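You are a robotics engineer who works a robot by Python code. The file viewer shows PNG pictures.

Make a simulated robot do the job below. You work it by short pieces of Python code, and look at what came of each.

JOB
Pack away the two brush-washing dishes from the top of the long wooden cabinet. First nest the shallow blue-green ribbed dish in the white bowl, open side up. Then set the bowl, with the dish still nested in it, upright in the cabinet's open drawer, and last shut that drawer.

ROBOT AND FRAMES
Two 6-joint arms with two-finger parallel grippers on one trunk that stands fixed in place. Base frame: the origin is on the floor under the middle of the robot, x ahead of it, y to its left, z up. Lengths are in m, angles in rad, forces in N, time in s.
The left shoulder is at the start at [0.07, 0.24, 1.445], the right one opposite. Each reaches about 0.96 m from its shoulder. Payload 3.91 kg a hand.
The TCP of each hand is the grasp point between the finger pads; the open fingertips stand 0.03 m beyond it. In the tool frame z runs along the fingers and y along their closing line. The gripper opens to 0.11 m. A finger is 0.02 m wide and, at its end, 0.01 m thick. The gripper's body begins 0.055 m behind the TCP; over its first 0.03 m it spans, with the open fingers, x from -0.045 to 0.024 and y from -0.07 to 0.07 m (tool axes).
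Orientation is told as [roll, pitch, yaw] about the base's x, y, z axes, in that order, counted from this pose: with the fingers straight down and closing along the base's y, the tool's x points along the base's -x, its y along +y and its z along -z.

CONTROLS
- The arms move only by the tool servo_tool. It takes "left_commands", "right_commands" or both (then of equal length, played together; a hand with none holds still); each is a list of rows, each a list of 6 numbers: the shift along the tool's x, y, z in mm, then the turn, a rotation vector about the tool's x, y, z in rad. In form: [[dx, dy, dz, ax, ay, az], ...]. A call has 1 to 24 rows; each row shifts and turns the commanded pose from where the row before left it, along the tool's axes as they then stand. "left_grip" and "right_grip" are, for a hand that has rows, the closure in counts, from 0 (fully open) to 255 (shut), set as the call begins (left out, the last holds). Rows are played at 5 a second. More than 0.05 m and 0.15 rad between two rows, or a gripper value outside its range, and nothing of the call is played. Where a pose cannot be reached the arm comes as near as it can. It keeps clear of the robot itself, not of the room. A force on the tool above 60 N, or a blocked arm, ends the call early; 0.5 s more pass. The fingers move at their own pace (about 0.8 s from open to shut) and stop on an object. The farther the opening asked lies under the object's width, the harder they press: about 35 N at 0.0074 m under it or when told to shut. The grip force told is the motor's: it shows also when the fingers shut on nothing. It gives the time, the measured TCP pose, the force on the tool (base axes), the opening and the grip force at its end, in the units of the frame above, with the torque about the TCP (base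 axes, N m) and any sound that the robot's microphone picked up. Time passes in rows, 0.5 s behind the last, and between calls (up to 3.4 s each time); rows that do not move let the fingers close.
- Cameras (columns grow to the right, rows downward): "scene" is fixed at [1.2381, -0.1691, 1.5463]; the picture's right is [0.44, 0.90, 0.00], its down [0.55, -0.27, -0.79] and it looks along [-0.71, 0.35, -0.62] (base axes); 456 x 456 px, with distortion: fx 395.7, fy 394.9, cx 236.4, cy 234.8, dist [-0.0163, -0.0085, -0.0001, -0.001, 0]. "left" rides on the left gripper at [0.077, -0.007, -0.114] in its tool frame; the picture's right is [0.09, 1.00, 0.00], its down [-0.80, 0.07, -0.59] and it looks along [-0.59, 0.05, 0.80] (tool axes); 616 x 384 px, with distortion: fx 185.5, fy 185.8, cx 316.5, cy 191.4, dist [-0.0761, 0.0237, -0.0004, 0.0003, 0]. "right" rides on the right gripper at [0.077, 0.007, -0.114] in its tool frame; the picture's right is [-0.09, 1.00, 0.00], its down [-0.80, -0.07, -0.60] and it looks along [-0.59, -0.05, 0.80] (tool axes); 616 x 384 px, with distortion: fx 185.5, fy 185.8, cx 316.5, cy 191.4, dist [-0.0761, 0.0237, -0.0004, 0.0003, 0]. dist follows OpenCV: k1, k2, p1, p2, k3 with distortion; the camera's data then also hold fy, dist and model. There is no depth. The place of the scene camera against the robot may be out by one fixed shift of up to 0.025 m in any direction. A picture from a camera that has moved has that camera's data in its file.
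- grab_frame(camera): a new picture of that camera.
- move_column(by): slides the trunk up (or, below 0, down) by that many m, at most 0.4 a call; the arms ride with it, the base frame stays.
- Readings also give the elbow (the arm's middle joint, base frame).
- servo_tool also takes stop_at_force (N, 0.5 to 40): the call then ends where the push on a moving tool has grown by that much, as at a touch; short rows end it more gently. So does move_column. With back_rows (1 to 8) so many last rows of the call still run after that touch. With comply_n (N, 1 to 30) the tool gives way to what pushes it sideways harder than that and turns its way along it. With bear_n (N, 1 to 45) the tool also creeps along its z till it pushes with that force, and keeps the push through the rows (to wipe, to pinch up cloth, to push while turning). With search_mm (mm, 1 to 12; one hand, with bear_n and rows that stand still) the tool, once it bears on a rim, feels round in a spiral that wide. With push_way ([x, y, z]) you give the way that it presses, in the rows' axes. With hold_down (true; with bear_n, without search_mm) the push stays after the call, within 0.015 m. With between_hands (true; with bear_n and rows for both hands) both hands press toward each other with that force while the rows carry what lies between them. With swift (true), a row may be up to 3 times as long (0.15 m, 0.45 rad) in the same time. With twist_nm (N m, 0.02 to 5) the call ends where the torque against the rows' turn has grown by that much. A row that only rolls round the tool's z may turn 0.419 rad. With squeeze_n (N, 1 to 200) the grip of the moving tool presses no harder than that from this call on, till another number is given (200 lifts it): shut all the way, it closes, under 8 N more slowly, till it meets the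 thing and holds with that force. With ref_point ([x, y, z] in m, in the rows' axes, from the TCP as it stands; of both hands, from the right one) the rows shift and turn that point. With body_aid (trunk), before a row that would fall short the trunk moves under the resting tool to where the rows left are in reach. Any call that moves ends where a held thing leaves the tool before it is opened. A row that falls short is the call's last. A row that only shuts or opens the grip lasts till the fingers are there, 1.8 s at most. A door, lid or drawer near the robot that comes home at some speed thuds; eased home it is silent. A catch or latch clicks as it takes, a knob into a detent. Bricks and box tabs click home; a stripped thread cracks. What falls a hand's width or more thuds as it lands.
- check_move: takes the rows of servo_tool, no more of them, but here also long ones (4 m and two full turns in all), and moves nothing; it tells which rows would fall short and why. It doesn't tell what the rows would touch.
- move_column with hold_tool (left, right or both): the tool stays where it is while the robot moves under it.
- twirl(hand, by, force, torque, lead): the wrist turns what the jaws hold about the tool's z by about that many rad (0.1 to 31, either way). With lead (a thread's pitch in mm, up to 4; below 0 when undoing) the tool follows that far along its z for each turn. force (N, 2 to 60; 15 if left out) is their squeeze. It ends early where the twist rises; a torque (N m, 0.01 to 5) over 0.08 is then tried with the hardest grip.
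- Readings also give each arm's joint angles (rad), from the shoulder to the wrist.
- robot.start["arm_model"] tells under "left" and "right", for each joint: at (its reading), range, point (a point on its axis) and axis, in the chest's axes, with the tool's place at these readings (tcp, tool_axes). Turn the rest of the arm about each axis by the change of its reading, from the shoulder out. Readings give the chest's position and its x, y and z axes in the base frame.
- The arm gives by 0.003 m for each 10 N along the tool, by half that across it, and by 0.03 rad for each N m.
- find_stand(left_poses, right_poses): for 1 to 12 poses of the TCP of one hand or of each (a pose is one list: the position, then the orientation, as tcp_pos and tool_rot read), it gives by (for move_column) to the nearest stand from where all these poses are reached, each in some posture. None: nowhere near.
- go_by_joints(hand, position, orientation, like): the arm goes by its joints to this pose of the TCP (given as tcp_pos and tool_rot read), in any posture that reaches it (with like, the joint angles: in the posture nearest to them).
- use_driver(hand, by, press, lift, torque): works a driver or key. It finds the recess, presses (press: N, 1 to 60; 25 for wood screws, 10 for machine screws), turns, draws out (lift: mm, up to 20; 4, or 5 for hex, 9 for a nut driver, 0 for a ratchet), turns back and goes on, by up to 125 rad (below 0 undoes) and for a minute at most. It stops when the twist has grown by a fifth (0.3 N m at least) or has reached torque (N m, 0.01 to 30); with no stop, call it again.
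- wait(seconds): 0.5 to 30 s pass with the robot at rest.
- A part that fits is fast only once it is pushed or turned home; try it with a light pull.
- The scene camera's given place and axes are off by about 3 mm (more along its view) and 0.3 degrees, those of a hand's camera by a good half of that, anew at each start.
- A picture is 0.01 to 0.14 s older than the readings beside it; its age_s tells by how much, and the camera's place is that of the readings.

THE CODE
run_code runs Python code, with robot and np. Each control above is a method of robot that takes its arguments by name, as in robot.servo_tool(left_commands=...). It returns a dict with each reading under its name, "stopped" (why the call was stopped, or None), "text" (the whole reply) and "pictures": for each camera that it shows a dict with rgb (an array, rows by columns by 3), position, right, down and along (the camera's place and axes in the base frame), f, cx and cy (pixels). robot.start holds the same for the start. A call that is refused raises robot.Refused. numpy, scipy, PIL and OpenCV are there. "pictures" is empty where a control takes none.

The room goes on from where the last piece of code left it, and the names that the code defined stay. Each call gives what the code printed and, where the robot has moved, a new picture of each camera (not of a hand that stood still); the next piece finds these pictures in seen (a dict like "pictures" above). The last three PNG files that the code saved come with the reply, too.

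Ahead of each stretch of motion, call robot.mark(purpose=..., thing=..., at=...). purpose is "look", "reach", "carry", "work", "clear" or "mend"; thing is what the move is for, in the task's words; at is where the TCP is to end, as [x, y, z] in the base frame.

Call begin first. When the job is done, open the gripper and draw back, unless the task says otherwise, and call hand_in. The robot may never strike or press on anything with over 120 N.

Request:
begin()

```text
The code runs in /workdir/runs/start0.
time_s: 0.0
left_tcp_pos: [0.418, 0.5543, 1.1225]
left_tool_rot: [-0.003, 0.002, -0.001]
left_force: [-0.1, 0.1, 0.1]
left_wrist_torque: [-0.02, 0.01, 0.0]
left_finger_gap: 0.1101
left_grip_force: 0.1
left_joint angles: [-0.3, 1.497, 0.0, 1.897, 1.403, -1.309, 0.339]
left_elbow: [0.0819, 0.6493, 1.414]
right_tcp_pos: [0.7244, -0.2383, 1.1022]
right_tool_rot: [-0.002, 0.002, 0.001]
right_force: [-0.4, -0.3, -0.3]
right_wrist_torque: [0.05, -0.01, -0.01]
right_finger_gap: 0.11
right_grip_force: 0.1
right_joint angles: [0.808, 0.002, 0.0, 1.154, 0.002, -1.96, -0.002]
right_elbow: [0.3826, -0.2436, 1.1763]
trunk travel left (down, up): [-0.94, 0.0]
chest position: [0.0048, 0.0024, 1.4439]
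chest axes: [[1.0, 0.0, -0.0029], [0.0, 1.0, -0.0016], [0.0029, 0.0016, 1.0]]
at 0 s; pictures: scene, right, left
```

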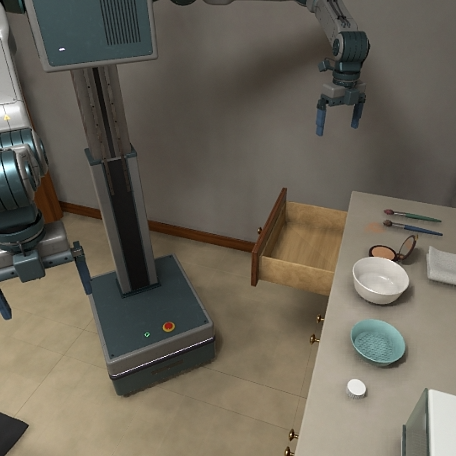

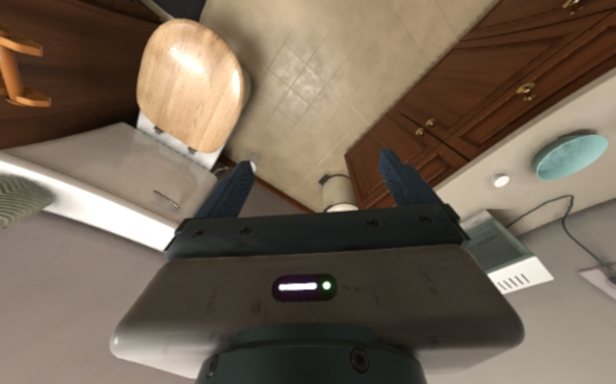

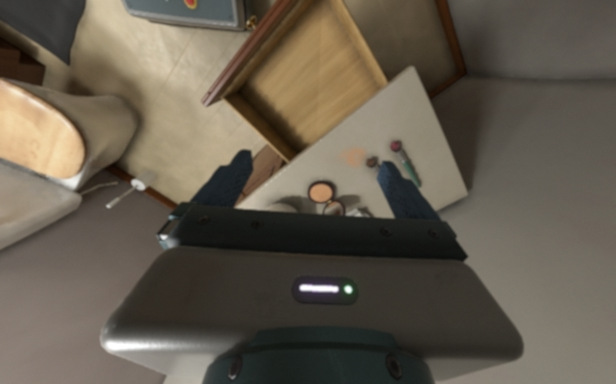

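```python
from PIL import Image
import cv2, os
print(os.getcwd())
print(robot.start.keys())
P=robot.start['pictures']
for k,v in P.items():
    print(k,{a:(b if a!='rgb' else b.shape) for a,b in v.items()})
print(robot.start['arm_model'])
def save(pic,name,crop=None,s=3):
    a=pic['rgb']
    if crop: a=a[crop[1]:crop[3],crop[0]:crop[2]]
    a=cv2.resize(np.ascontiguousarray(a).astype(np.uint8),None,fx=s,fy=s,interpolation=cv2.INTER_CUBIC)
    Image.fromarray(a).save(name)
save(P['scene'],'s0.png',(228,170,456,410),5)
save(P['left'],'l0.png',(160,0,480,240),4)
save(P['right'],'r0.png',(330,0,616,300),4)
```

```text
/workdir/runs/start0
dict_keys(['stopped', 'text', 'time_s', 'left_tcp_pos', 'left_tool_rot', 'left_force', 'left_wrist_torque', 'left_finger_gap', 'left_grip_force', 'left_joint angles', 'left_elbow', 'right_tcp_pos', 'right_tool_rot', 'right_force', 'right_wrist_torque', 'right_finger_gap', 'right_grip_force', 'right_joint angles', 'right_elbow', 'trunk travel left (down, up)', 'chest position', 'chest axes', 'pictures', 'arm_model'])
scene {'position': array([ 1.2381, -0.1691,  1.5463]), 'right': array([0.4405, 0.8977, 0.    ]), 'down': array([ 0.5544, -0.2721, -0.7865]), 'along': array([-0.7061,  0.3465, -0.6176]), 'f': 395.7, 'cx': 236.4, 'cy': 234.8, 'fy': 394.9, 'dist': array([-0.0163, -0.0085, -0.0001, -0.001 ,  0.    ]), 'model': 'radial', 'age_s': 0.103, 'rgb': (456, 456, 3)}
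right {'position': array([ 0.6482, -0.233 ,  1.2165]), 'right': array([ 0.087 ,  0.9962, -0.002 ]), 'down': array([ 0.8024, -0.0688,  0.5929]), 'along': array([ 0.5905, -0.0532, -0.8053]), 'f': 185.5, 'cx': 316.5, 'cy': 191.4, 'fy': 185.8, 'dist': array([-0.0761,  0.0237, -0.0004,  0.0003,  0.    ]), 'model': 'radial', 'age_s': 0.102, 'rgb': (384, 616, 3)}
left {'position': array([0.3415, 0.5487, 1.2374]), 'right': array([-8.800e-02,  9.961e-01,  6.000e-04]), 'down': array([0.8012, 0.0704, 0.5941]), 'along': array([ 0.5918,  0.0527, -0.8044]), 'f': 185.5, 'cx': 316.5, 'cy': 191.4, 'fy': 185.8, 'dist': array([-0.0761,  0.0237, -0.0004,  0.0003,  0.    ]), 'model': 'radial', 'age_s': 0.098, 'rgb': (384, 616, 3)}
{'left': {'at': [-0.29985, 1.49819, 0.0, 1.8977, 1.40307, -1.30935, 0.3379], 'range': [[-1.15192, 2.96706], [-0.40143, 2.56563], [0.0, 0.0], [0.03491, 2.51327], [-2.86234, 2.86234], [-2.00713, 2.00713], [-3.00197, 3.00197]], 'point': [[0.0658, 0.1635, 0.0011], [0.0658, 0.2377, 0.0013], [0.0632, 0.3604, -0.0071], [0.0762, 0.6467, -0.0324], [0.1871, 0.6288, -0.065], [0.4104, 0.5505, -0.1275], [0.4107, 0.5506, -0.1825]], 'axis': [[0.0, -1.0, -0.0016], [0.9562, 0.0005, -0.2926], [0.0, 0.0, 0.0], [-0.2918, -0.071, -0.9538], [-0.9124, 0.3199, 0.2553], [-0.3316, -0.9434, -0.0032], [-0.0042, -0.002, 1.0]], 'slides': [False, False, False, False, False, False, False], 'tcp': [0.4112, 0.5508, -0.3175], 'tool_axes': [[-1.0, 0.0002, -0.0042], [0.0002, 1.0, 0.002], [0.0042, 0.002, -1.0]]}, 'right': {'at': [0.80826, 0.00157, 0.0, 1.15349, 0.0014, -1.95983, -0.00105], 'range': [[-1.15192, 2.96706], [-0.40143, 2.56563], [0.0, 0.0], [0.03491, 2.51327], [-2.86234, 2.86234], [-2.00713, 2.00713], [-3.00197, 3.00197]], 'point': [[0.0658, -0.1681, 0.0006], [0.0658, -0.2423, 0.0005], [0.155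, -0.2423, -0.0842], [0.3769, -0.2425, -0.2673], [0.4909, -0.2426, -0.2416], [0.717, -0.2429, -0.1476], [0.7172, -0.2428, -0.2026]], 'axis': [[0.0, -1.0, -0.0016], [-0.6886, 0.0011, -0.7251], [0.0, 0.0, 0.0], [-0.0011, -1.0, -0.0005], [0.9234, -0.0012, 0.3838], [-0.0005, -1.0, -0.0019], [0.0049, 0.0019, -1.0]], 'slides': [False, False, False, False, False, False, False], 'tcp': [0.7179, -0.2425, -0.3376], 'tool_axes': [[-1.0, -0.0005, -0.0049], [-0.0005, 1.0, 0.0019], [0.0049, 0.0019, -1.0]]}}
at 0 s; pictures: s0.png, l0.png, r0.png
```

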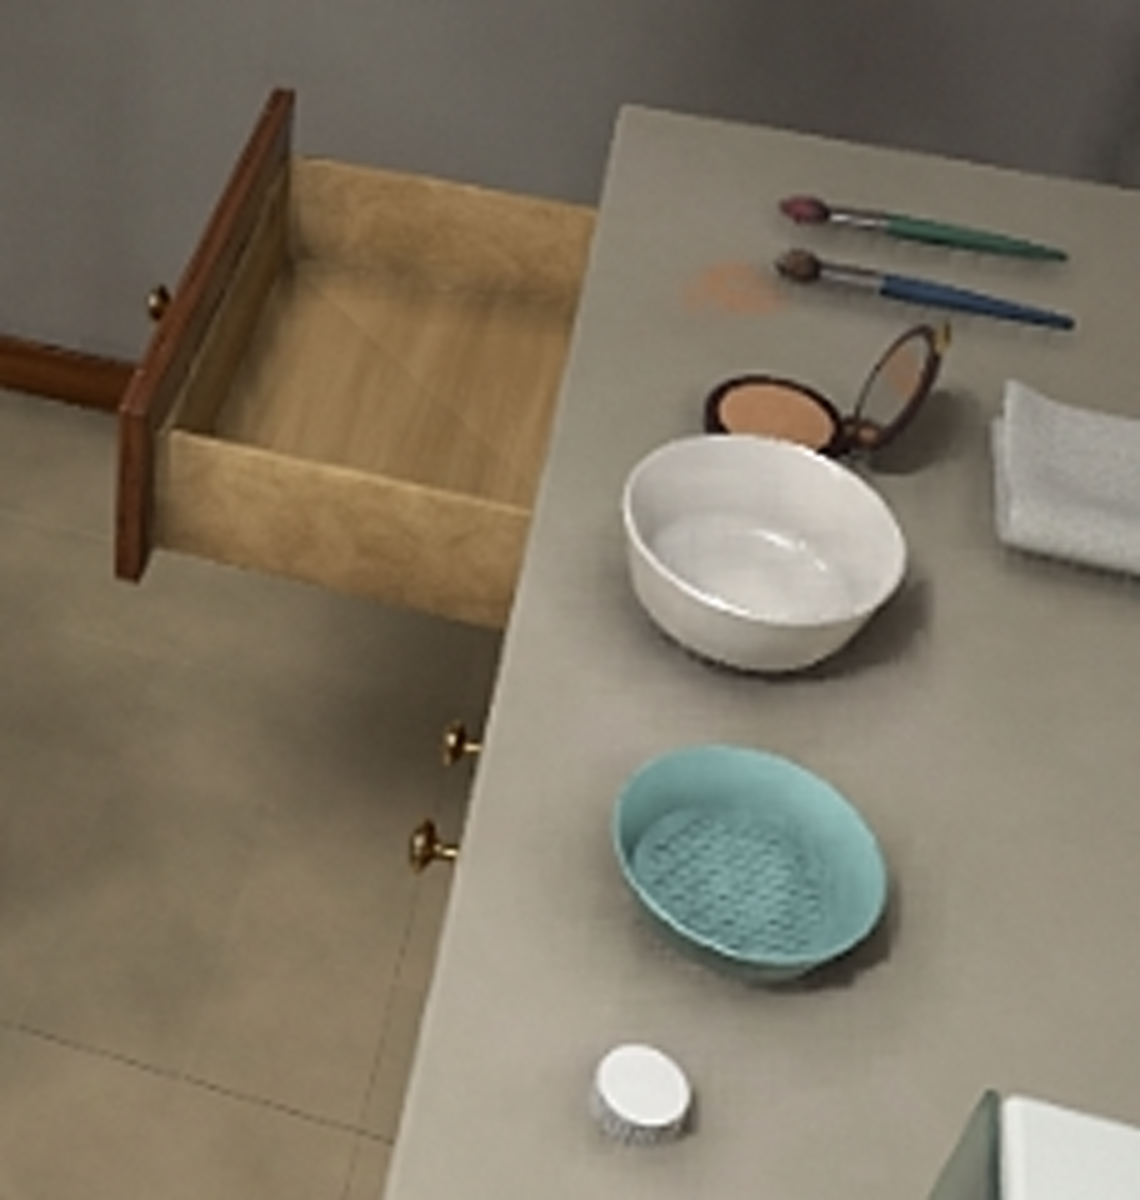

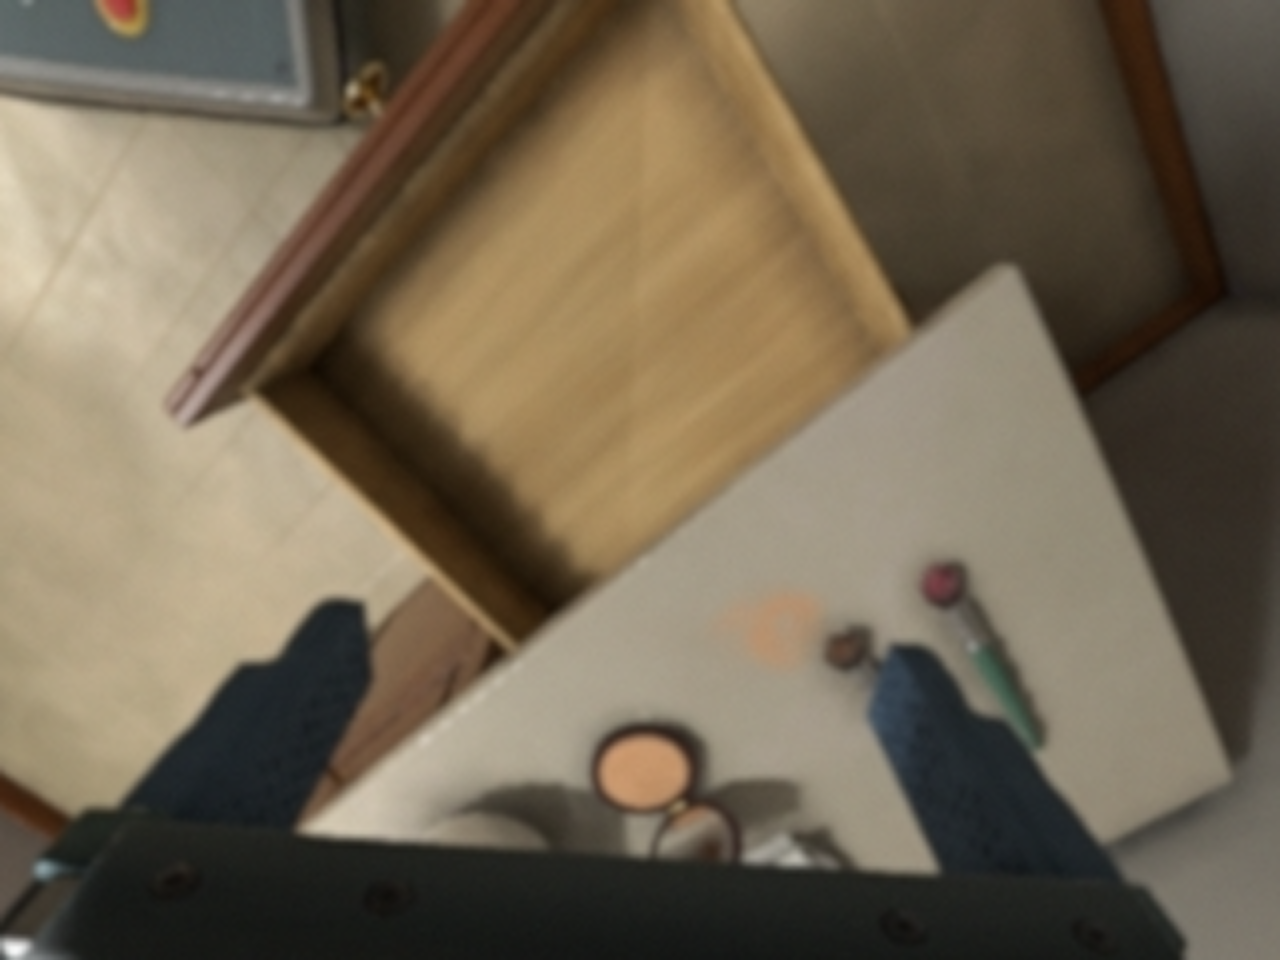

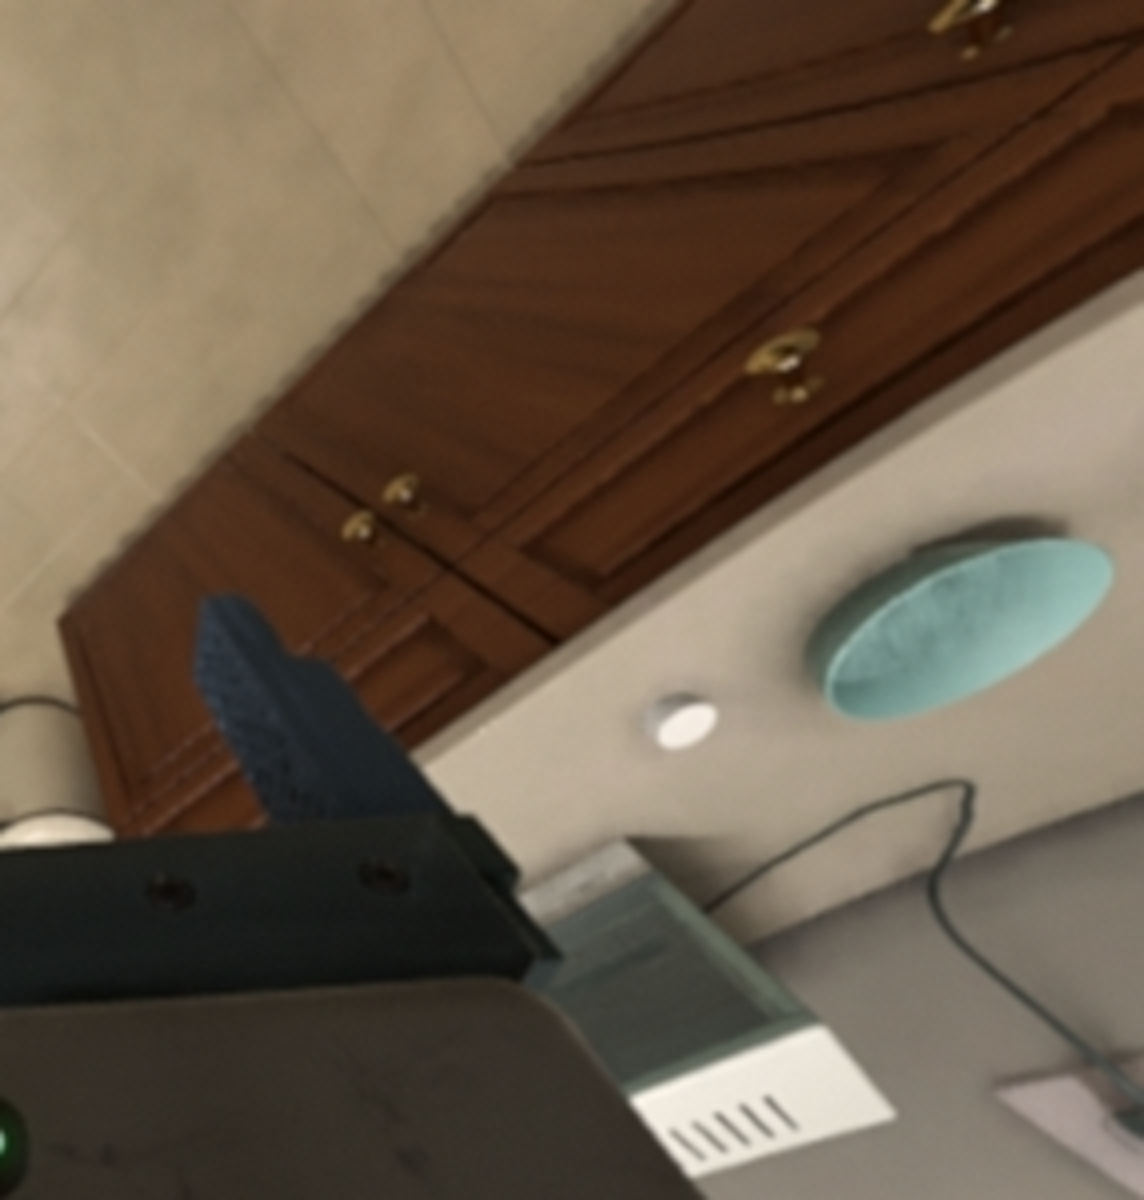

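```python
from scipy.optimize import least_squares
from scipy.spatial.transform import Rotation as Rot
np.set_printoptions(precision=4,suppress=True,linewidth=150)
def Kmat(p): return np.array([[p['f'],0,p['cx']],[0,p.get('fy',p['f']),p['cy']],[0,0,1.]])
def Rc(p): return np.array([p['right'],p['down'],p['along']])
def ray(p,uv):
    n=cv2.undistortPointsIter(np.array(uv,float).reshape(-1,1,2),Kmat(p),np.array(p['dist'],float),None,None,(3,100,1e-9)).reshape(-1,2)
    d=np.c_[n,np.ones(len(n))]@Rc(p)
    d/=np.linalg.norm(d,axis=1)[:,None]
    return d if np.ndim(uv)>1 else d[0]
def proj(p,X,off=0):
    X=np.atleast_2d(X).astype(float)
    c=(X-p['position']-off)@Rc(p).T
    uv,_=cv2.projectPoints(c,np.zeros(3),np.zeros(3),Kmat(p),np.array(p['dist'],float))
    return uv.reshape(-1,2)
def onz(p,uv,z,off=0):
    d=ray(p,uv); o=p['position']+off
    if d.ndim==1: return o+d*(z-o[2])/d[2]
    return o+d*((z-o[2])/d[:,2])[:,None]
def tri(obs):
    A=np.zeros((3,3));b=np.zeros(3);L=[]
    for p,uv in obs:
        d=ray(p,uv);M=np.eye(3)-np.outer(d,d);A+=M;b+=M@p['position'];L.append((M,p['position']))
    X=np.linalg.solve(A,b)
    return X,[round(float(np.linalg.norm(M@(X-o))),4) for M,o in L]
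def un(xy,org,s): return np.array(org)+(np.array(xy,float)+.5)/s-.5
S0,L0,R0=P['scene'],P['left'],P['right']
s=lambda *xy: un(xy,(228,170),5); l=lambda *xy: un(xy,(160,0),4); r=lambda *xy: un(xy,(330,0),4)
for n,o in dict(corner=[(S0,s(622,104)),(L0,l(1010,262))],red=[(S0,s(803,209)),(L0,l(944,583))],brown=[(S0,s(798,266)),(L0,l(848,648))],
  powder=[(S0,s(775,415)),(L0,l(645,770))],knob=[(S0,s(159,303)),(L0,l(365,88))],front=[(S0,s(130,408)),(L0,l(178,412))],
  side=[(S0,s(172,431)),(L0,l(250,388))],
  cap=[(S0,s(643,1083)),(R0,r(686,724))],green=[(S0,s(1066,257)),(L0,l(1040,748))]).items():
    print(n,*tri(o))
print(proj(S0,[robot.start['left_tcp_pos'],robot.start['right_tcp_pos']]))
save(S0,'s1.png',(290,40,400,150),8)
save(S0,'s2.png',(0,200,130,340),7)
save(S0,'s3.png',None,2.5)
```

```text
corner [0.3314 0.741  0.7961] [0.002, 0.002]
red [0.4984 0.7563 0.8052] [0.0041, 0.0041]
brown [0.5471 0.7069 0.8067] [0.0046, 0.0046]
powder [0.6549 0.5868 0.8099] [0.0032, 0.0032]
knob [0.2811 0.394  0.6962] [0.003, 0.003]
front [0.4455 0.2828 0.7657] [0.0048, 0.0048]
side [0.4376 0.3154 0.7297] [0.0024, 0.0024]
cap [0.9514 0.2432 0.8125] [0.0018, 0.0018]
green [0.6136 0.8698 0.8054] [0.0034, 0.0034]
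[[340.4678 120.0416]
 [ 50.7905 288.2762]]
at 0 s; pictures: s1.png, s2.png, s3.png
```

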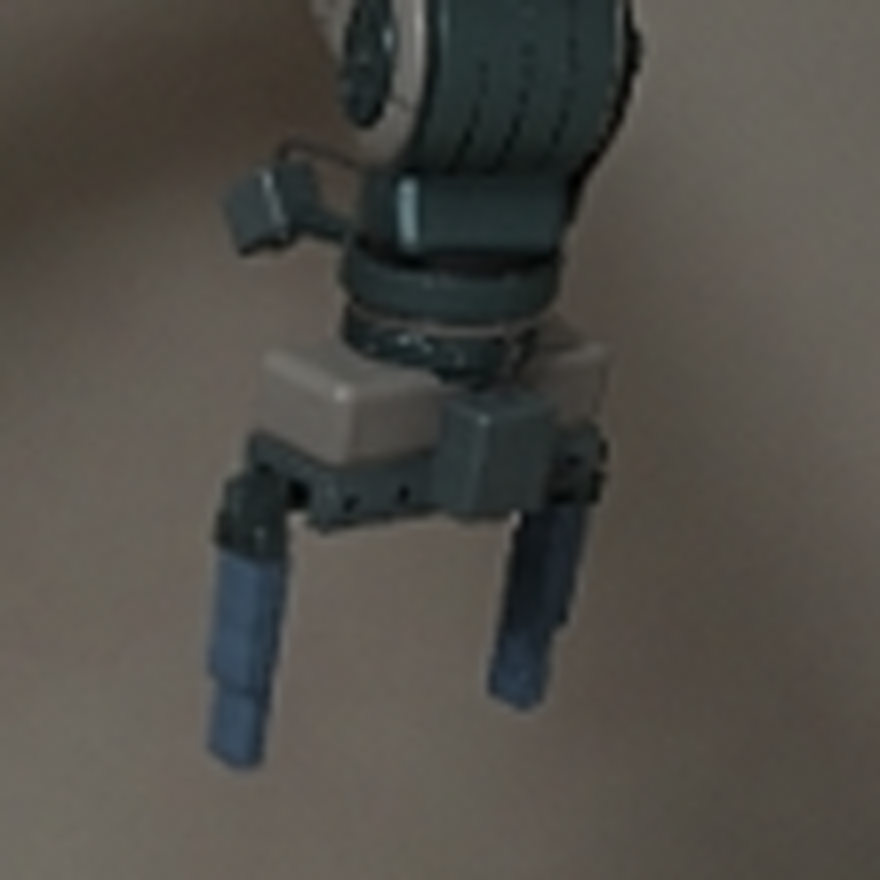

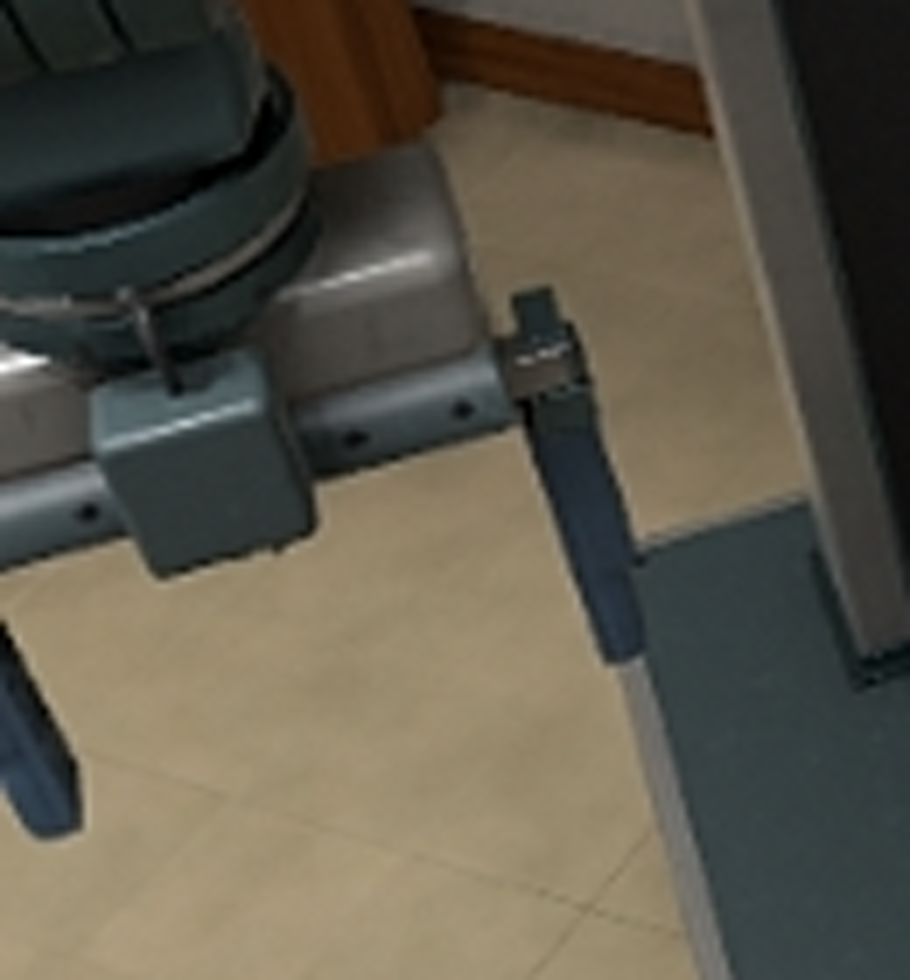

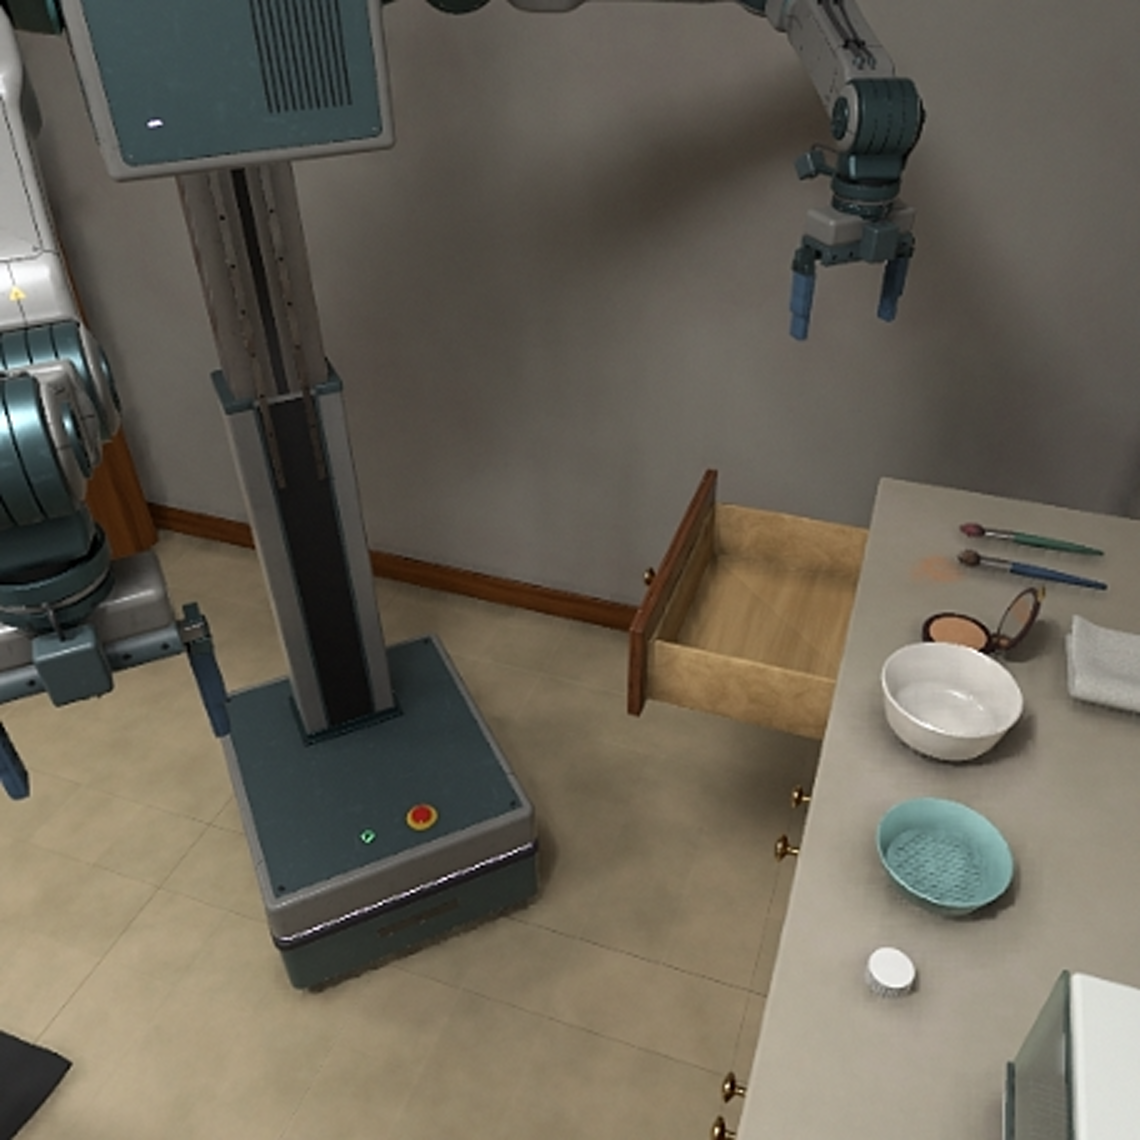

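```python
R0tool=np.diag([-1.,1,-1])
def Rtool(rpy): return Rot.from_euler('xyz',rpy).as_matrix()@R0tool
def rpy_of(R): return Rot.from_matrix(R@R0tool.T).as_euler('xyz')
st=robot.start
def tip(side,sg,st=st):
    return np.array(st[side+'_tcp_pos'])+Rtool(st[side+'_tool_rot'])@np.array([0,sg*(st[side+'_finger_gap']/2+0.005),0.03])
known=[(tip('left',-1),un((237,763),(290,40),8)),(tip('left',1),un((517,701),(290,40),8)),
       (tip('right',-1),un((55,826),(0,200),7)),(tip('right',1),un((624,653),(0,200),7))]
for X,uv in known: print(proj(S0,X),uv)
pairs=[(s(622,104),L0,l(1010,260)),(s(803,209),L0,l(944,583)),(s(798,266),L0,l(848,648)),(s(775,415),L0,l(645,770)),(s(159,303),L0,l(365,88)),(s(172,431),L0,l(250,388)),(s(643,1083),R0,r(686,724)),(s(1066,257),L0,l(1040,748))]
def corr(p,x):
    q=dict(p);q['position']=p['position']+x[:3]
    Rr=Rot.from_rotvec(x[3:6]).as_matrix()
    for k in('right','down','along'): q[k]=Rr@p[k]
    return q
def res(x):
    q=corr(S0,x);o=[]
    for X,uv in known: o+=list((proj(q,X)[0]-uv)/0.7)
    for a,p,b in pairs:
        d1=ray(q,a);d2=ray(p,b);n=np.cross(d1,d2);n/=np.linalg.norm(n)
        o.append(n@(q['position']-p['position'])/0.003)
    return np.r_[o,x[:3]/0.015,x[3:]/0.005]
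f=least_squares(res,np.zeros(6));print(f.x,f.fun)
xs=f.x;S=corr(S0,xs)
for a,p,b in pairs: print(*tri([(S,a),(p,b)]))
save(S0,'s1.png',(340,245,420,315),13)
save(S0,'s2.png',(340,308,420,378),13)
save(R0,'s3.png',(520,115,616,195),11)
```

```text
[[321.2132 134.0739]] [319.1875 134.9375]
[[355.5697 126.6579]] [354.1875 127.1875]
[[ 15.7224 313.9713]] [  7.4286 317.5714]
[[ 94.3087 289.542 ]] [ 88.7143 292.8571]
[-0.0071  0.0072 -0.0038  0.003  -0.0002 -0.0027] [ 0.0423 -0.1811 -0.5215  0.2843  0.7235  0.0934 -0.5494 -0.3639 -1.0944  0.7171  1.0879  0.3285  0.0537 -0.2497 -1.5551  0.3996 -0.4713  0.4798
 -0.2521  0.6012 -0.0439 -0.536 ]
[0.3325 0.7425 0.7998] [0.0016, 0.0016]
[0.499  0.7576 0.8087] [0.0011, 0.0011]
[0.5473 0.7083 0.8103] [0.0016, 0.0016]
[0.6541 0.5887 0.8139] [0.0005, 0.0005]
[0.2839 0.3983 0.7035] [0.0001, 0.0001]
[0.4381 0.3204 0.7358] [0.0004, 0.0004]
[0.95   0.2465 0.8146] [0.0023, 0.0023]
[0.6136 0.8707 0.8086] [0.0006, 0.0006]
at 0 s; pictures: s1.png, s2.png, s3.png
```

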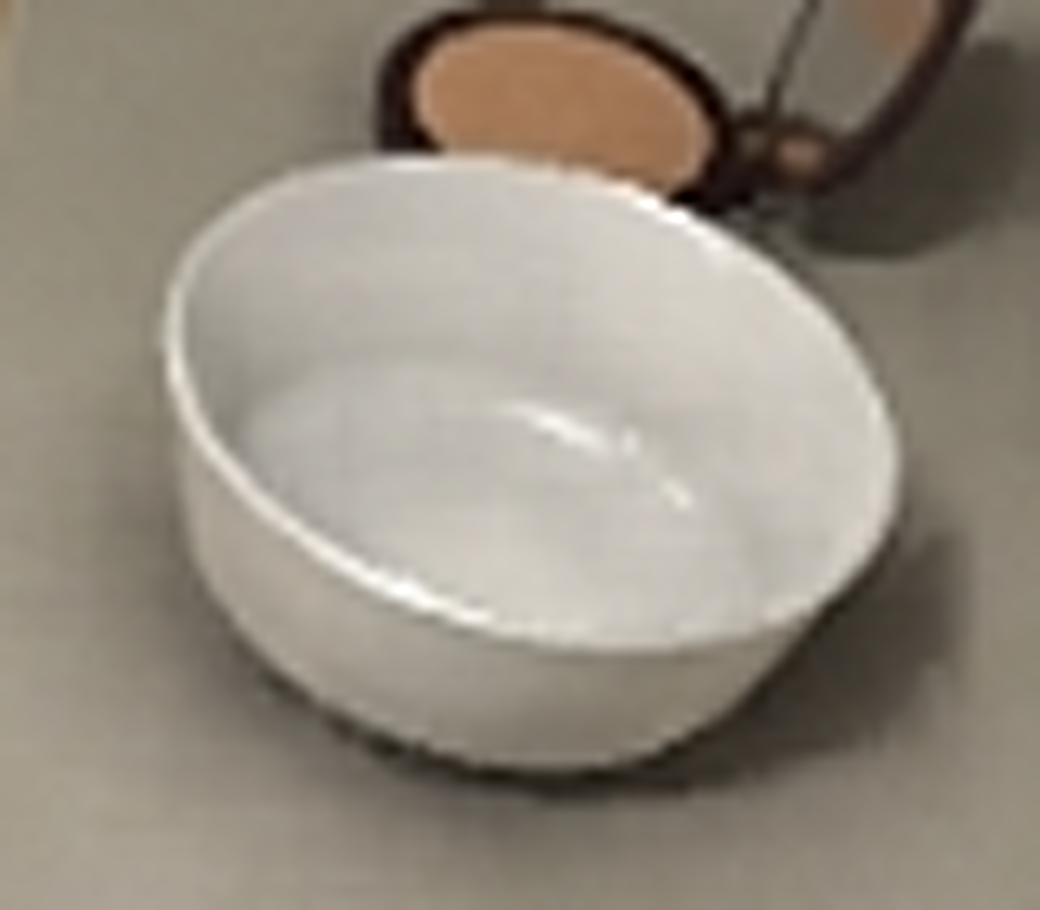

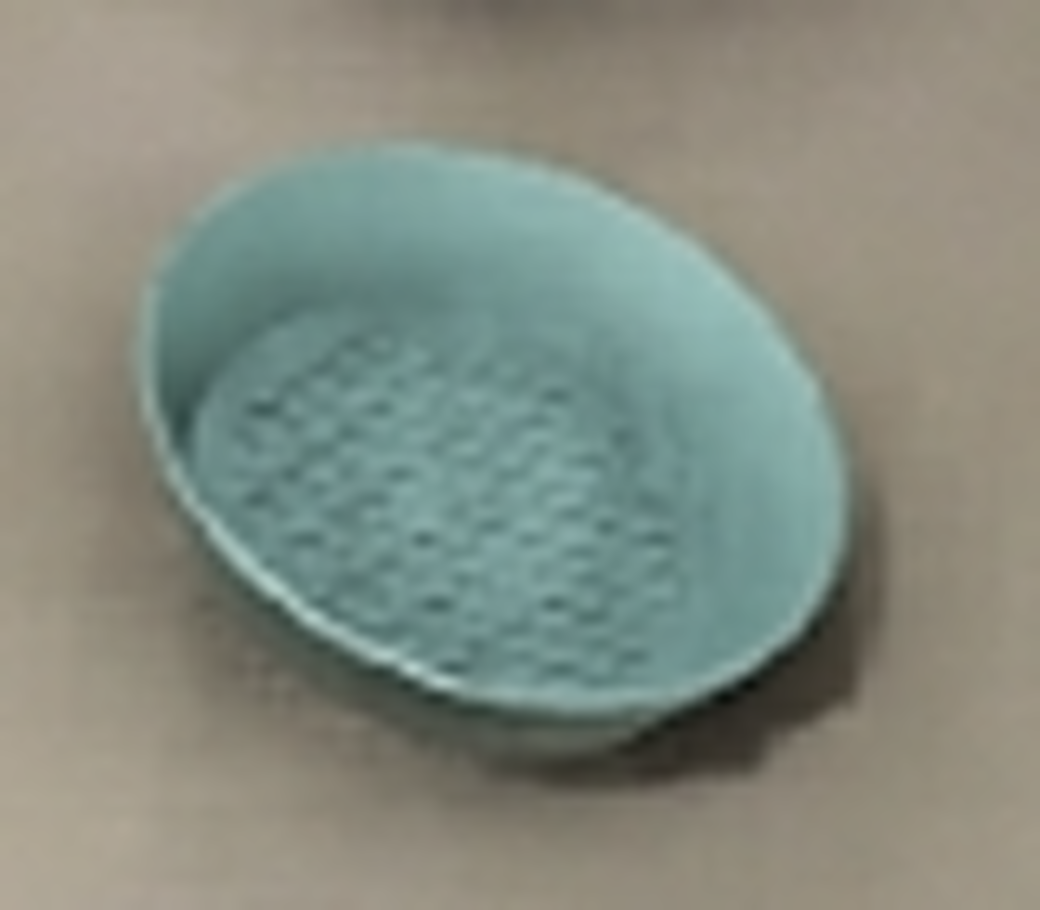

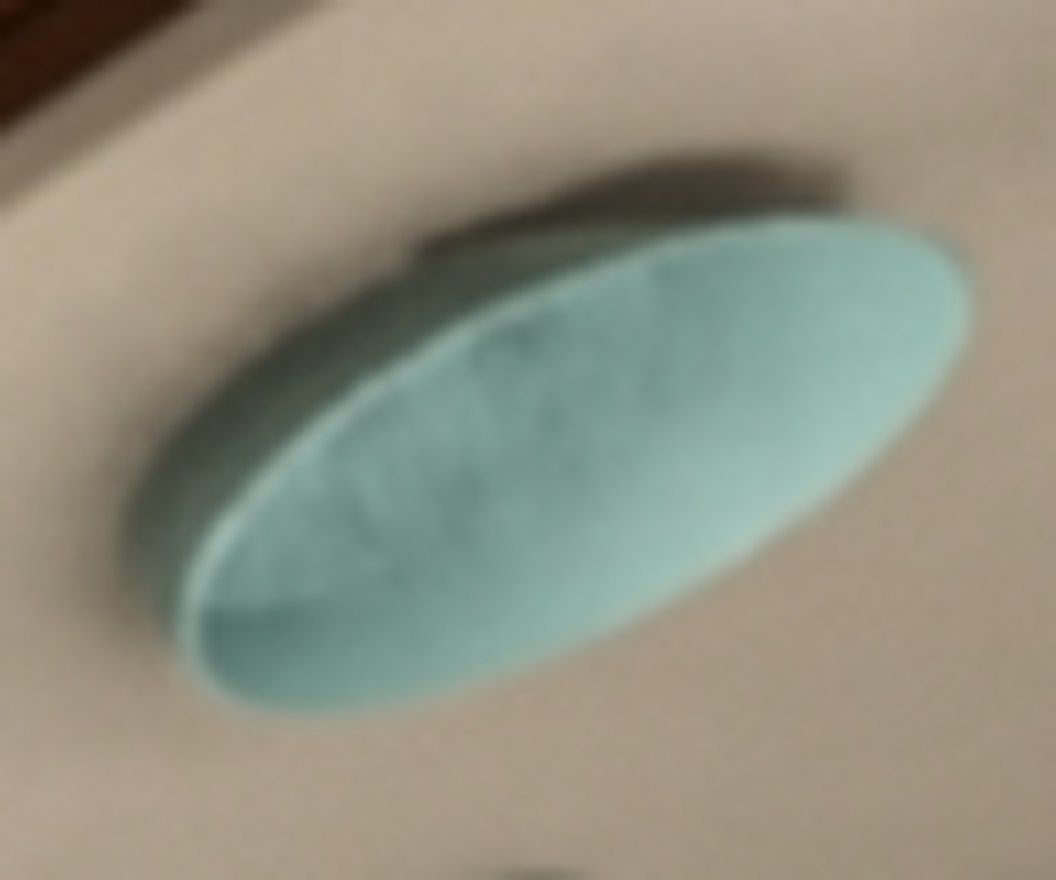

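```python
bowl_s=un([(162,340),(185,260),(250,195),(330,163),(430,152),(550,165),(660,195),(760,252),(840,330),(890,410),(903,470),(885,540),(820,603),(740,640),(630,655),(520,640),(420,612),(320,560),(230,487),(180,410)],(340,245),13)
dish_s=un([(138,340),(155,265),(215,192),(300,152),(400,139),(520,154),(620,196),(720,268),(800,355),(840,435),(850,510),(835,590),(780,655),(690,703),(590,720),(490,708),(390,675),(290,615),(205,532),(155,440)],(340,308),13)
dish_r=un([(178,630),(200,545),(270,465),(370,380),(480,315),(600,260),(720,225),(830,212),(920,230),(965,272),(970,320),(935,390),(850,480),(740,560),(620,628),(490,680),(370,712),(280,715),(205,685)],(520,115),11)
def fitc(obs,x0,z=None):
    def res(x):
        o=[]
        for p,uv in obs:
            X=onz(p,uv,x[2] if z is None else z);o+=list(np.linalg.norm(X[:,:2]-x[:2],axis=1)-x[3])
        return np.array(o)
    f=least_squares(res,x0); 
    if z is not None: f.x[2]=z
    return f.x,np.sqrt(np.mean(f.fun**2))
print('dish',fitc([(S,dish_s),(R0,dish_r)],[.87,.33,.84,.06]))
for z in(.83,.84,.85): print(fitc([(S,dish_s)],[.87,.33,.84,.06],z))
for z in(.85,.86,.87,.88): print('bowl',fitc([(S,bowl_s)],[.75,.48,.86,.07],z))
dish_in=un([(192,440),(225,365),(300,318),(400,302),(520,318),(620,380),(690,470),(715,570)],(340,308),13)
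for z in(.802,.806,.81): print('dishfloor',fitc([(S,dish_in)],[.87,.33,.84,.05],z))
bowl_b=un([(235,630),(290,685),(370,732),(460,762),(560,772),(650,755),(720,712)],(340,245),13)
for z in(.8,.81,.82): print('bowlbot',fitc([(S,bowl_b)],[.75,.48,.86,.07],z))
E=onz(S,[s(622,104),s(531,520),s(460,850),s(386,1195)],.8);print(E)
E2=onz(L0,[l(1000,264),l(700,508),l(500,665),l(305,825)],.8);print(E2)
print(onz(R0,[r(422,768),r(800,510),r(1140,290)],.8))
print('ftop',onz(S,[s(277,90),s(294,92),s(121,407),s(143,411)],.77))
print('side',onz(S,[s(172,431),s(530,512),s(300,158),s(596,209)],.7358))
print('sideL',onz(L0,[l(250,388),l(515,648),l(725,0),l(912,330)],.7358))
print('floor corner',tri([(S,s(296,262)),(L0,l(645,-25))]))
for z in (.64,.65,.66): print(z,onz(L0,l(312,368),z),onz(S,s(296,262),z),onz(S,s(158,548),z),onz(S,s(136,580),z))
```

```text
dish (array([0.887 , 0.3536, 0.8294, 0.0587]), np.float64(0.0016726223667257968))
(array([0.8861, 0.3549, 0.83  , 0.0588]), np.float64(0.0005648222823303226))
(array([0.8909, 0.3476, 0.84  , 0.058 ]), np.float64(0.0005568951629619667))
(array([0.8958, 0.3404, 0.85  , 0.0572]), np.float64(0.0005489680436498674))
bowl (array([0.7449, 0.4856, 0.85  , 0.0698]), np.float64(0.0005510756366368863))
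bowl (array([0.7519, 0.4762, 0.86  , 0.0688]), np.float64(0.000543118083533246))
bowl (array([0.7589, 0.4669, 0.87  , 0.0678]), np.float64(0.0005351605304338712))
bowl (array([0.7659, 0.4575, 0.88  , 0.0668]), np.float64(0.0005272029773390681))
dishfloor (array([0.8841, 0.3573, 0.802 , 0.0437]), np.float64(0.0007962830412425495))
dishfloor (array([0.8859, 0.3545, 0.806 , 0.0435]), np.float64(0.0007919818250275795))
dishfloor (array([0.8878, 0.3517, 0.81  , 0.0432]), np.float64(0.000787680608749705))
bowlbot (array([0.7446, 0.4858, 0.8   , 0.0544]), np.float64(7.800330926049446e-05))
bowlbot (array([0.7512, 0.4771, 0.81  , 0.0537]), np.float64(7.695278694181522e-05))
bowlbot (array([0.7577, 0.4684, 0.82  , 0.053 ]), np.float64(7.59022637852083e-05))
[[0.3328 0.7443 0.8   ]
 [0.6515 0.4213 0.8   ]
 [0.8135 0.2583 0.8   ]
 [0.936  0.1355 0.8   ]]
[[0.3339 0.7365 0.8   ]
 [0.4715 0.6031 0.8   ]
 [0.5865 0.4851 0.8   ]
 [0.7422 0.3286 0.8   ]]
[[0.9836 0.0782 0.8   ]
 [0.8115 0.25   0.8   ]
 [0.7224 0.3286 0.8   ]]
ftop [[0.1673 0.5605 0.77  ]
 [0.1754 0.5704 0.77  ]
 [0.4393 0.2834 0.77  ]
 [0.4484 0.2935 0.77  ]]
side [[0.4384 0.3207 0.7358]
 [0.5956 0.4754 0.7358]
 [0.2106 0.5569 0.7358]
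 [0.3607 0.7126 0.7358]]
sideL [[0.4379 0.3201 0.7358]
 [0.607  0.4873 0.7358]
 [0.2392 0.5881 0.7358]
 [0.3716 0.7229 0.7358]]
floor corner (array([0.2186, 0.5513, 0.6485]), [0.0047, 0.0047])
0.64 [0.4396 0.3253 0.64  ] [0.2128 0.5611 0.64  ] [0.441  0.3135 0.64  ] [0.4602 0.287  0.64  ]
0.65 [0.4379 0.3291 0.65  ] [0.2241 0.5531 0.65  ] [0.4498 0.3083 0.65  ] [0.4687 0.282  0.65  ]
0.66 [0.4363 0.3328 0.66  ] [0.2354 0.5451 0.66  ] [0.4585 0.303  0.66  ] [0.4773 0.277  0.66  ]
at 0 s; pictures: none, as the robot has not moved
```

```python
nv=np.array([1,1,0])/2**.5; tv=np.array([1,-1,0])/2**.5; ez=np.array([0,0,1.])
def NT(n,t,z): return n*nv+t*tv+z*ez
def rad(phi): a=np.radians(phi); return np.array([np.cos(a),np.sin(a),0])
def Rrim(phi,tilt):
    # tool y = radial outward; fingers lean inward (down the wall) by tilt
    e=rad(phi);a=np.radians(tilt)
    z=-np.cos(a)*ez-np.sin(a)*e; y=np.cos(a)*e-np.sin(a)*ez
    return np.c_[np.cross(y,z),y,z]
def Rpush(tilt):
    a=np.radians(tilt); z=-np.cos(a)*ez+np.sin(a)*nv; y=-tv
    return np.c_[np.cross(y,z),y,z]
def pose(p,R): return [float(v) for v in list(p)+list(rpy_of(R))]
D=np.array([.886,.354,.83]);B=np.array([.748,.481,.855])
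poses=[pose(D+rad(180)*.063+ez*.014,Rrim(180,22)),pose(D+rad(180)*.063+ez*.09,Rrim(180,22)),pose(B+rad(170)*.058+ez*.015,Rrim(170,10)),pose(B+rad(170)*.07+ez*.07,Rrim(170,10)),
 pose(NT(.65,-.15,.9),Rrim(135,10)),pose(NT(.65,-.15,.71),Rrim(135,10)),pose(NT(.44,-.081,.71),Rpush(45)),pose(NT(.75,-.081,.71),Rpush(45))]
for p in poses: print(np.array(p))
print(robot.find_stand(left_poses=poses)['text'])
AM=robot.start['arm_model']['left']
def fk(q,cp,cR=np.eye(3),full=False):
    R=np.eye(3);t=np.zeros(3);pts=[]
    for i in range(7):
        a=np.array(AM['axis'][i]);p=np.array(AM['point'][i])
        pts.append(cp+cR@(R@p+t))
        if not a.any(): continue
        Ri=Rot.from_rotvec(a/np.linalg.norm(a)*(q[i]-AM['at'][i])).as_matrix()
        t=t+R@(p-Ri@p);R=R@Ri
    P_=cp+cR@(R@np.array(AM['tcp'])+t);Rt=cR@R@np.array(AM['tool_axes']).T
    return (P_,Rt,np.array(pts)) if full else (P_,Rt)
idx=[0,1,3,4,5,6];rg=np.array(AM['range'])[idx]
def ik(p,R,cz,q0):
    cp=np.array([.0048,.0024,cz])
    def res(x):
        q=np.zeros(7);q[idx]=x;a,b=fk(q,cp)
        return np.r_[a-p,.3*Rot.from_matrix(b@R.T).as_rotvec()]
    f=least_squares(res,np.clip(np.array(q0)[idx],rg[:,0]+1e-4,rg[:,1]-1e-4),bounds=(rg[:,0],rg[:,1]))
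    q=np.zeros(7);q[idx]=f.x
    return q,np.linalg.norm(f.fun),fk(q,cp,full=True)[2][3]
for cz in(1.3,1.25,1.2):
    q=AM['at'];print(cz)
    for p in poses:
        q,e,el=ik(np.array(p[:3]),Rtool(p[3:]),cz,q);print(q.round(2),round(e,4),el.round(2))
print('toilet',onz(R0,[(245,90),(190,20),(215,165)],.43),'wall',onz(L0,[l(1110,0),l(1205,280)],0))
```

```text
[ 0.823   0.354   0.844  -0.384   0.      1.5708]
[ 0.823   0.354   0.92   -0.384   0.      1.5708]
[ 0.6909  0.4911  0.87   -0.1745  0.      1.3963]
[ 0.6791  0.4932  0.925  -0.1745  0.      1.3963]
[ 0.3536  0.5657  0.9    -0.1745  0.      0.7854]
[ 0.3536  0.5657  0.71   -0.1745  0.      0.7854]
[ 0.2539  0.3684  0.71    0.     -0.7854  0.7854]
[ 0.4731  0.5876  0.71    0.     -0.7854  0.7854]
by: None
1.3
[ 0.88  0.16  0.    0.62  0.16 -1.13  1.43] 0.0 [0.4  0.31 1.06]
[ 0.88  0.17  0.    0.83  0.16 -1.34  1.45] 0.0 [0.4  0.31 1.06]
[ 0.64  0.44  0.    1.05  0.42 -1.57  1.19] 0.0 [0.31 0.41 1.02]
[ 0.64  0.48  0.    1.2   0.46 -1.71  1.23] 0.0 [0.3  0.43 1.02]
[-0.67  1.57  0.    1.82  1.5  -0.82  1.02] 0.0345 [0.09 0.65 1.29]
[-0.33  0.86  0.    1.49  1.04 -1.08  0.66] 0.0 [0.   0.55 1.04]
[-0.7   0.11  0.    1.95 -0.69 -0.83  1.25] 0.0 [-0.18  0.29  0.98]
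[-0.16  0.56  0.    1.44 -0.13 -0.79  1.09] 0.0 [0.04 0.46 0.95]
1.25
[ 0.87  0.17  0.    0.78  0.16 -1.28  1.45] 0.0 [0.39 0.31 1.01]
[ 0.91  0.18  0.    0.92  0.16 -1.46  1.46] 0.0 [0.4  0.31 1.02]
[ 0.67  0.46  0.    1.14  0.43 -1.69  1.22] 0.0 [0.31 0.42 0.98]
[ 0.68  0.5   0.    1.26  0.48 -1.81  1.26] 0.0 [0.31 0.44 0.99]
[-0.53  1.57  0.    1.84  1.53 -1.    1.03] 0.0594 [0.09 0.65 1.24]
[-0.42  1.01  0.    1.62  1.13 -1.06  0.77] 0.0 [0.   0.59 1.04]
[-0.74  0.14  0.    2.11 -0.63 -0.93  1.18] 0.0 [-0.19  0.3   0.94]
[-0.2   0.64  0.    1.59 -0.06 -0.91  1.1 ] 0.0 [0.03 0.48 0.92]
1.2
[ 0.89  0.17  0.    0.88  0.16 -1.4   1.46] 0.0 [0.4  0.31 0.96]
[ 0.95  0.18  0.    0.98  0.15 -1.56  1.47] 0.0 [0.41 0.31 0.98]
[ 0.71  0.48  0.    1.21  0.45 -1.79  1.24] 0.0 [0.32 0.43 0.94]
[ 0.74  0.52  0.    1.3   0.49 -1.91  1.27] 0.0 [0.33 0.44 0.95]
[-0.38  1.57  0.    1.85  1.56 -1.19  1.04] 0.0782 [0.09 0.65 1.19]
[-0.54  1.21  0.    1.73  1.26 -0.96  0.89] 0.0 [0.01 0.62 1.07]
[-0.77  0.17  0.    2.26 -0.57 -1.04  1.12] 0.0 [-0.2   0.31  0.9 ]
[-0.23  0.73  0.    1.72  0.02 -1.02  1.13] 0.0 [0.02 0.51 0.9 ]
toilet [[ 0.7203 -0.5168  0.43  ]
 [ 0.5006 -0.6356  0.43  ]
 [ 1.0238 -0.7641  0.43  ]] wall [[0.0458 1.1129 0.    ]
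 [0.3047 1.3875 0.    ]]
at 0 s; pictures: scene
```

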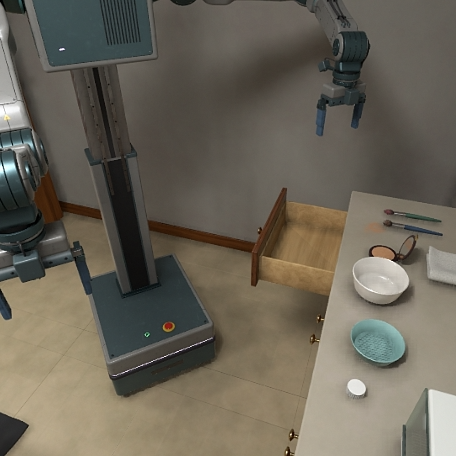

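```python
def Rrim(phi,tilt):
    # tool y = radially inward; fingers lean inward (down the wall) by tilt
    e=rad(phi);a=np.radians(tilt)
    z=-np.cos(a)*ez-np.sin(a)*e; y=-(np.cos(a)*e-np.sin(a)*ez)
    return np.c_[np.cross(y,z),y,z]
poses=[pose([.66,.43,.96],Rrim(228,12)),pose(D+rad(200)*.063+ez*.014,Rrim(200,22)),pose(D+rad(200)*.063+ez*.09,Rrim(200,22)),pose(B+rad(220)*.058+ez*.015,Rrim(220,10)),pose(B+rad(220)*.07+ez*.07,Rrim(220,10)),
 pose(NT(.65,-.015,.9),Rrim(315,10)),pose(NT(.65,-.015,.71),Rrim(315,10)),pose(NT(.44,-.081,.85),Rpush(30)),pose(NT(.44,-.081,.71),Rpush(45)),pose(NT(.75,-.081,.71),Rpush(45))]
for p in poses: print(np.array(p))
print(robot.find_stand(left_poses=poses)['text'])
for cz in(1.31,1.28):
    q=AM['at'];print(cz)
    for p in poses:
        q,e,el=ik(np.array(p[:3]),Rtool(p[3:]),cz,q);print(q.round(2),round(e,4),el.round(2))
```

```text
[ 0.66    0.43    0.96    0.2094  0.     -0.733 ]
[ 0.8268  0.3325  0.844   0.384   0.     -1.2217]
[ 0.8268  0.3325  0.92    0.384   0.     -1.2217]
[ 0.7036  0.4437  0.87    0.1745  0.     -0.8727]
[ 0.6944  0.436   0.925   0.1745  0.     -0.8727]
[0.449  0.4702 0.9    0.1745 0.     0.7854]
[0.449  0.4702 0.71   0.1745 0.     0.7854]
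[ 0.2539  0.3684  0.85    0.     -0.5236  0.7854]
[ 0.2539  0.3684  0.71    0.     -0.7854  0.7854]
[ 0.4731  0.5876  0.71    0.     -0.7854  0.7854]
by: None
1.31
[ 0.59  0.34  0.    1.43  0.16 -1.88 -0.84] 0.0 [0.3  0.38 1.  ]
[ 0.91  0.09  0.    0.56 -0.05 -1.1  -1.27] 0.0 [0.41 0.28 1.08]
[ 0.89  0.1   0.    0.8  -0.04 -1.33 -1.29] 0.0 [0.4  0.28 1.07]
[ 0.65  0.31  0.    1.07  0.16 -1.59 -1.03] 0.0 [0.33 0.36 1.01]
[ 0.66  0.32  0.    1.22  0.17 -1.75 -1.01] 0.0 [0.32 0.37 1.02]
[ 0.1   0.66  0.    1.83  0.59 -2.01  0.91] 0.0033 [0.12 0.49 0.99]
[ 0.07  0.44  0.    1.41  0.31 -1.61  0.72] 0.0 [0.12 0.41 0.94]
[-0.71  0.39  0.    2.39 -0.17 -1.38  1.09] 0.0 [-0.16  0.39  1.01]
[-0.69  0.11  0.    1.92 -0.71 -0.81  1.27] 0.0 [-0.17  0.28  0.98]
[-0.15  0.54  0.    1.41 -0.15 -0.77  1.09] 0.0 [0.04 0.45 0.96]
1.28
[ 0.63  0.35  0.    1.46  0.17 -1.94 -0.85] 0.0 [0.31 0.38 0.98]
[ 0.89  0.1   0.    0.67 -0.05 -1.2  -1.28] 0.0 [0.4  0.28 1.04]
[ 0.9   0.1   0.    0.86 -0.04 -1.4  -1.29] 0.0 [0.4  0.28 1.05]
[ 0.67  0.32  0.    1.13  0.16 -1.67 -1.03] 0.0 [0.33 0.37 0.99]
[ 0.68  0.33  0.    1.26  0.18 -1.81 -1.01] 0.0 [0.33 0.37 0.99]
[ 0.1   0.74  0.    1.88  0.69 -2.01  0.97] 0.0137 [0.12 0.52 0.98]
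[ 0.06  0.47  0.    1.49  0.34 -1.68  0.74] 0.0 [0.11 0.43 0.92]
[-0.71  0.44  0.    2.46 -0.13 -1.47  1.12] 0.0 [-0.15  0.42  0.99]
[-0.72  0.12  0.    2.02 -0.67 -0.87  1.22] 0.0 [-0.18  0.29  0.96]
[-0.18  0.59  0.    1.5  -0.1  -0.84  1.09] 0.0 [0.03 0.47 0.94]
at 0 s; pictures: scene
```

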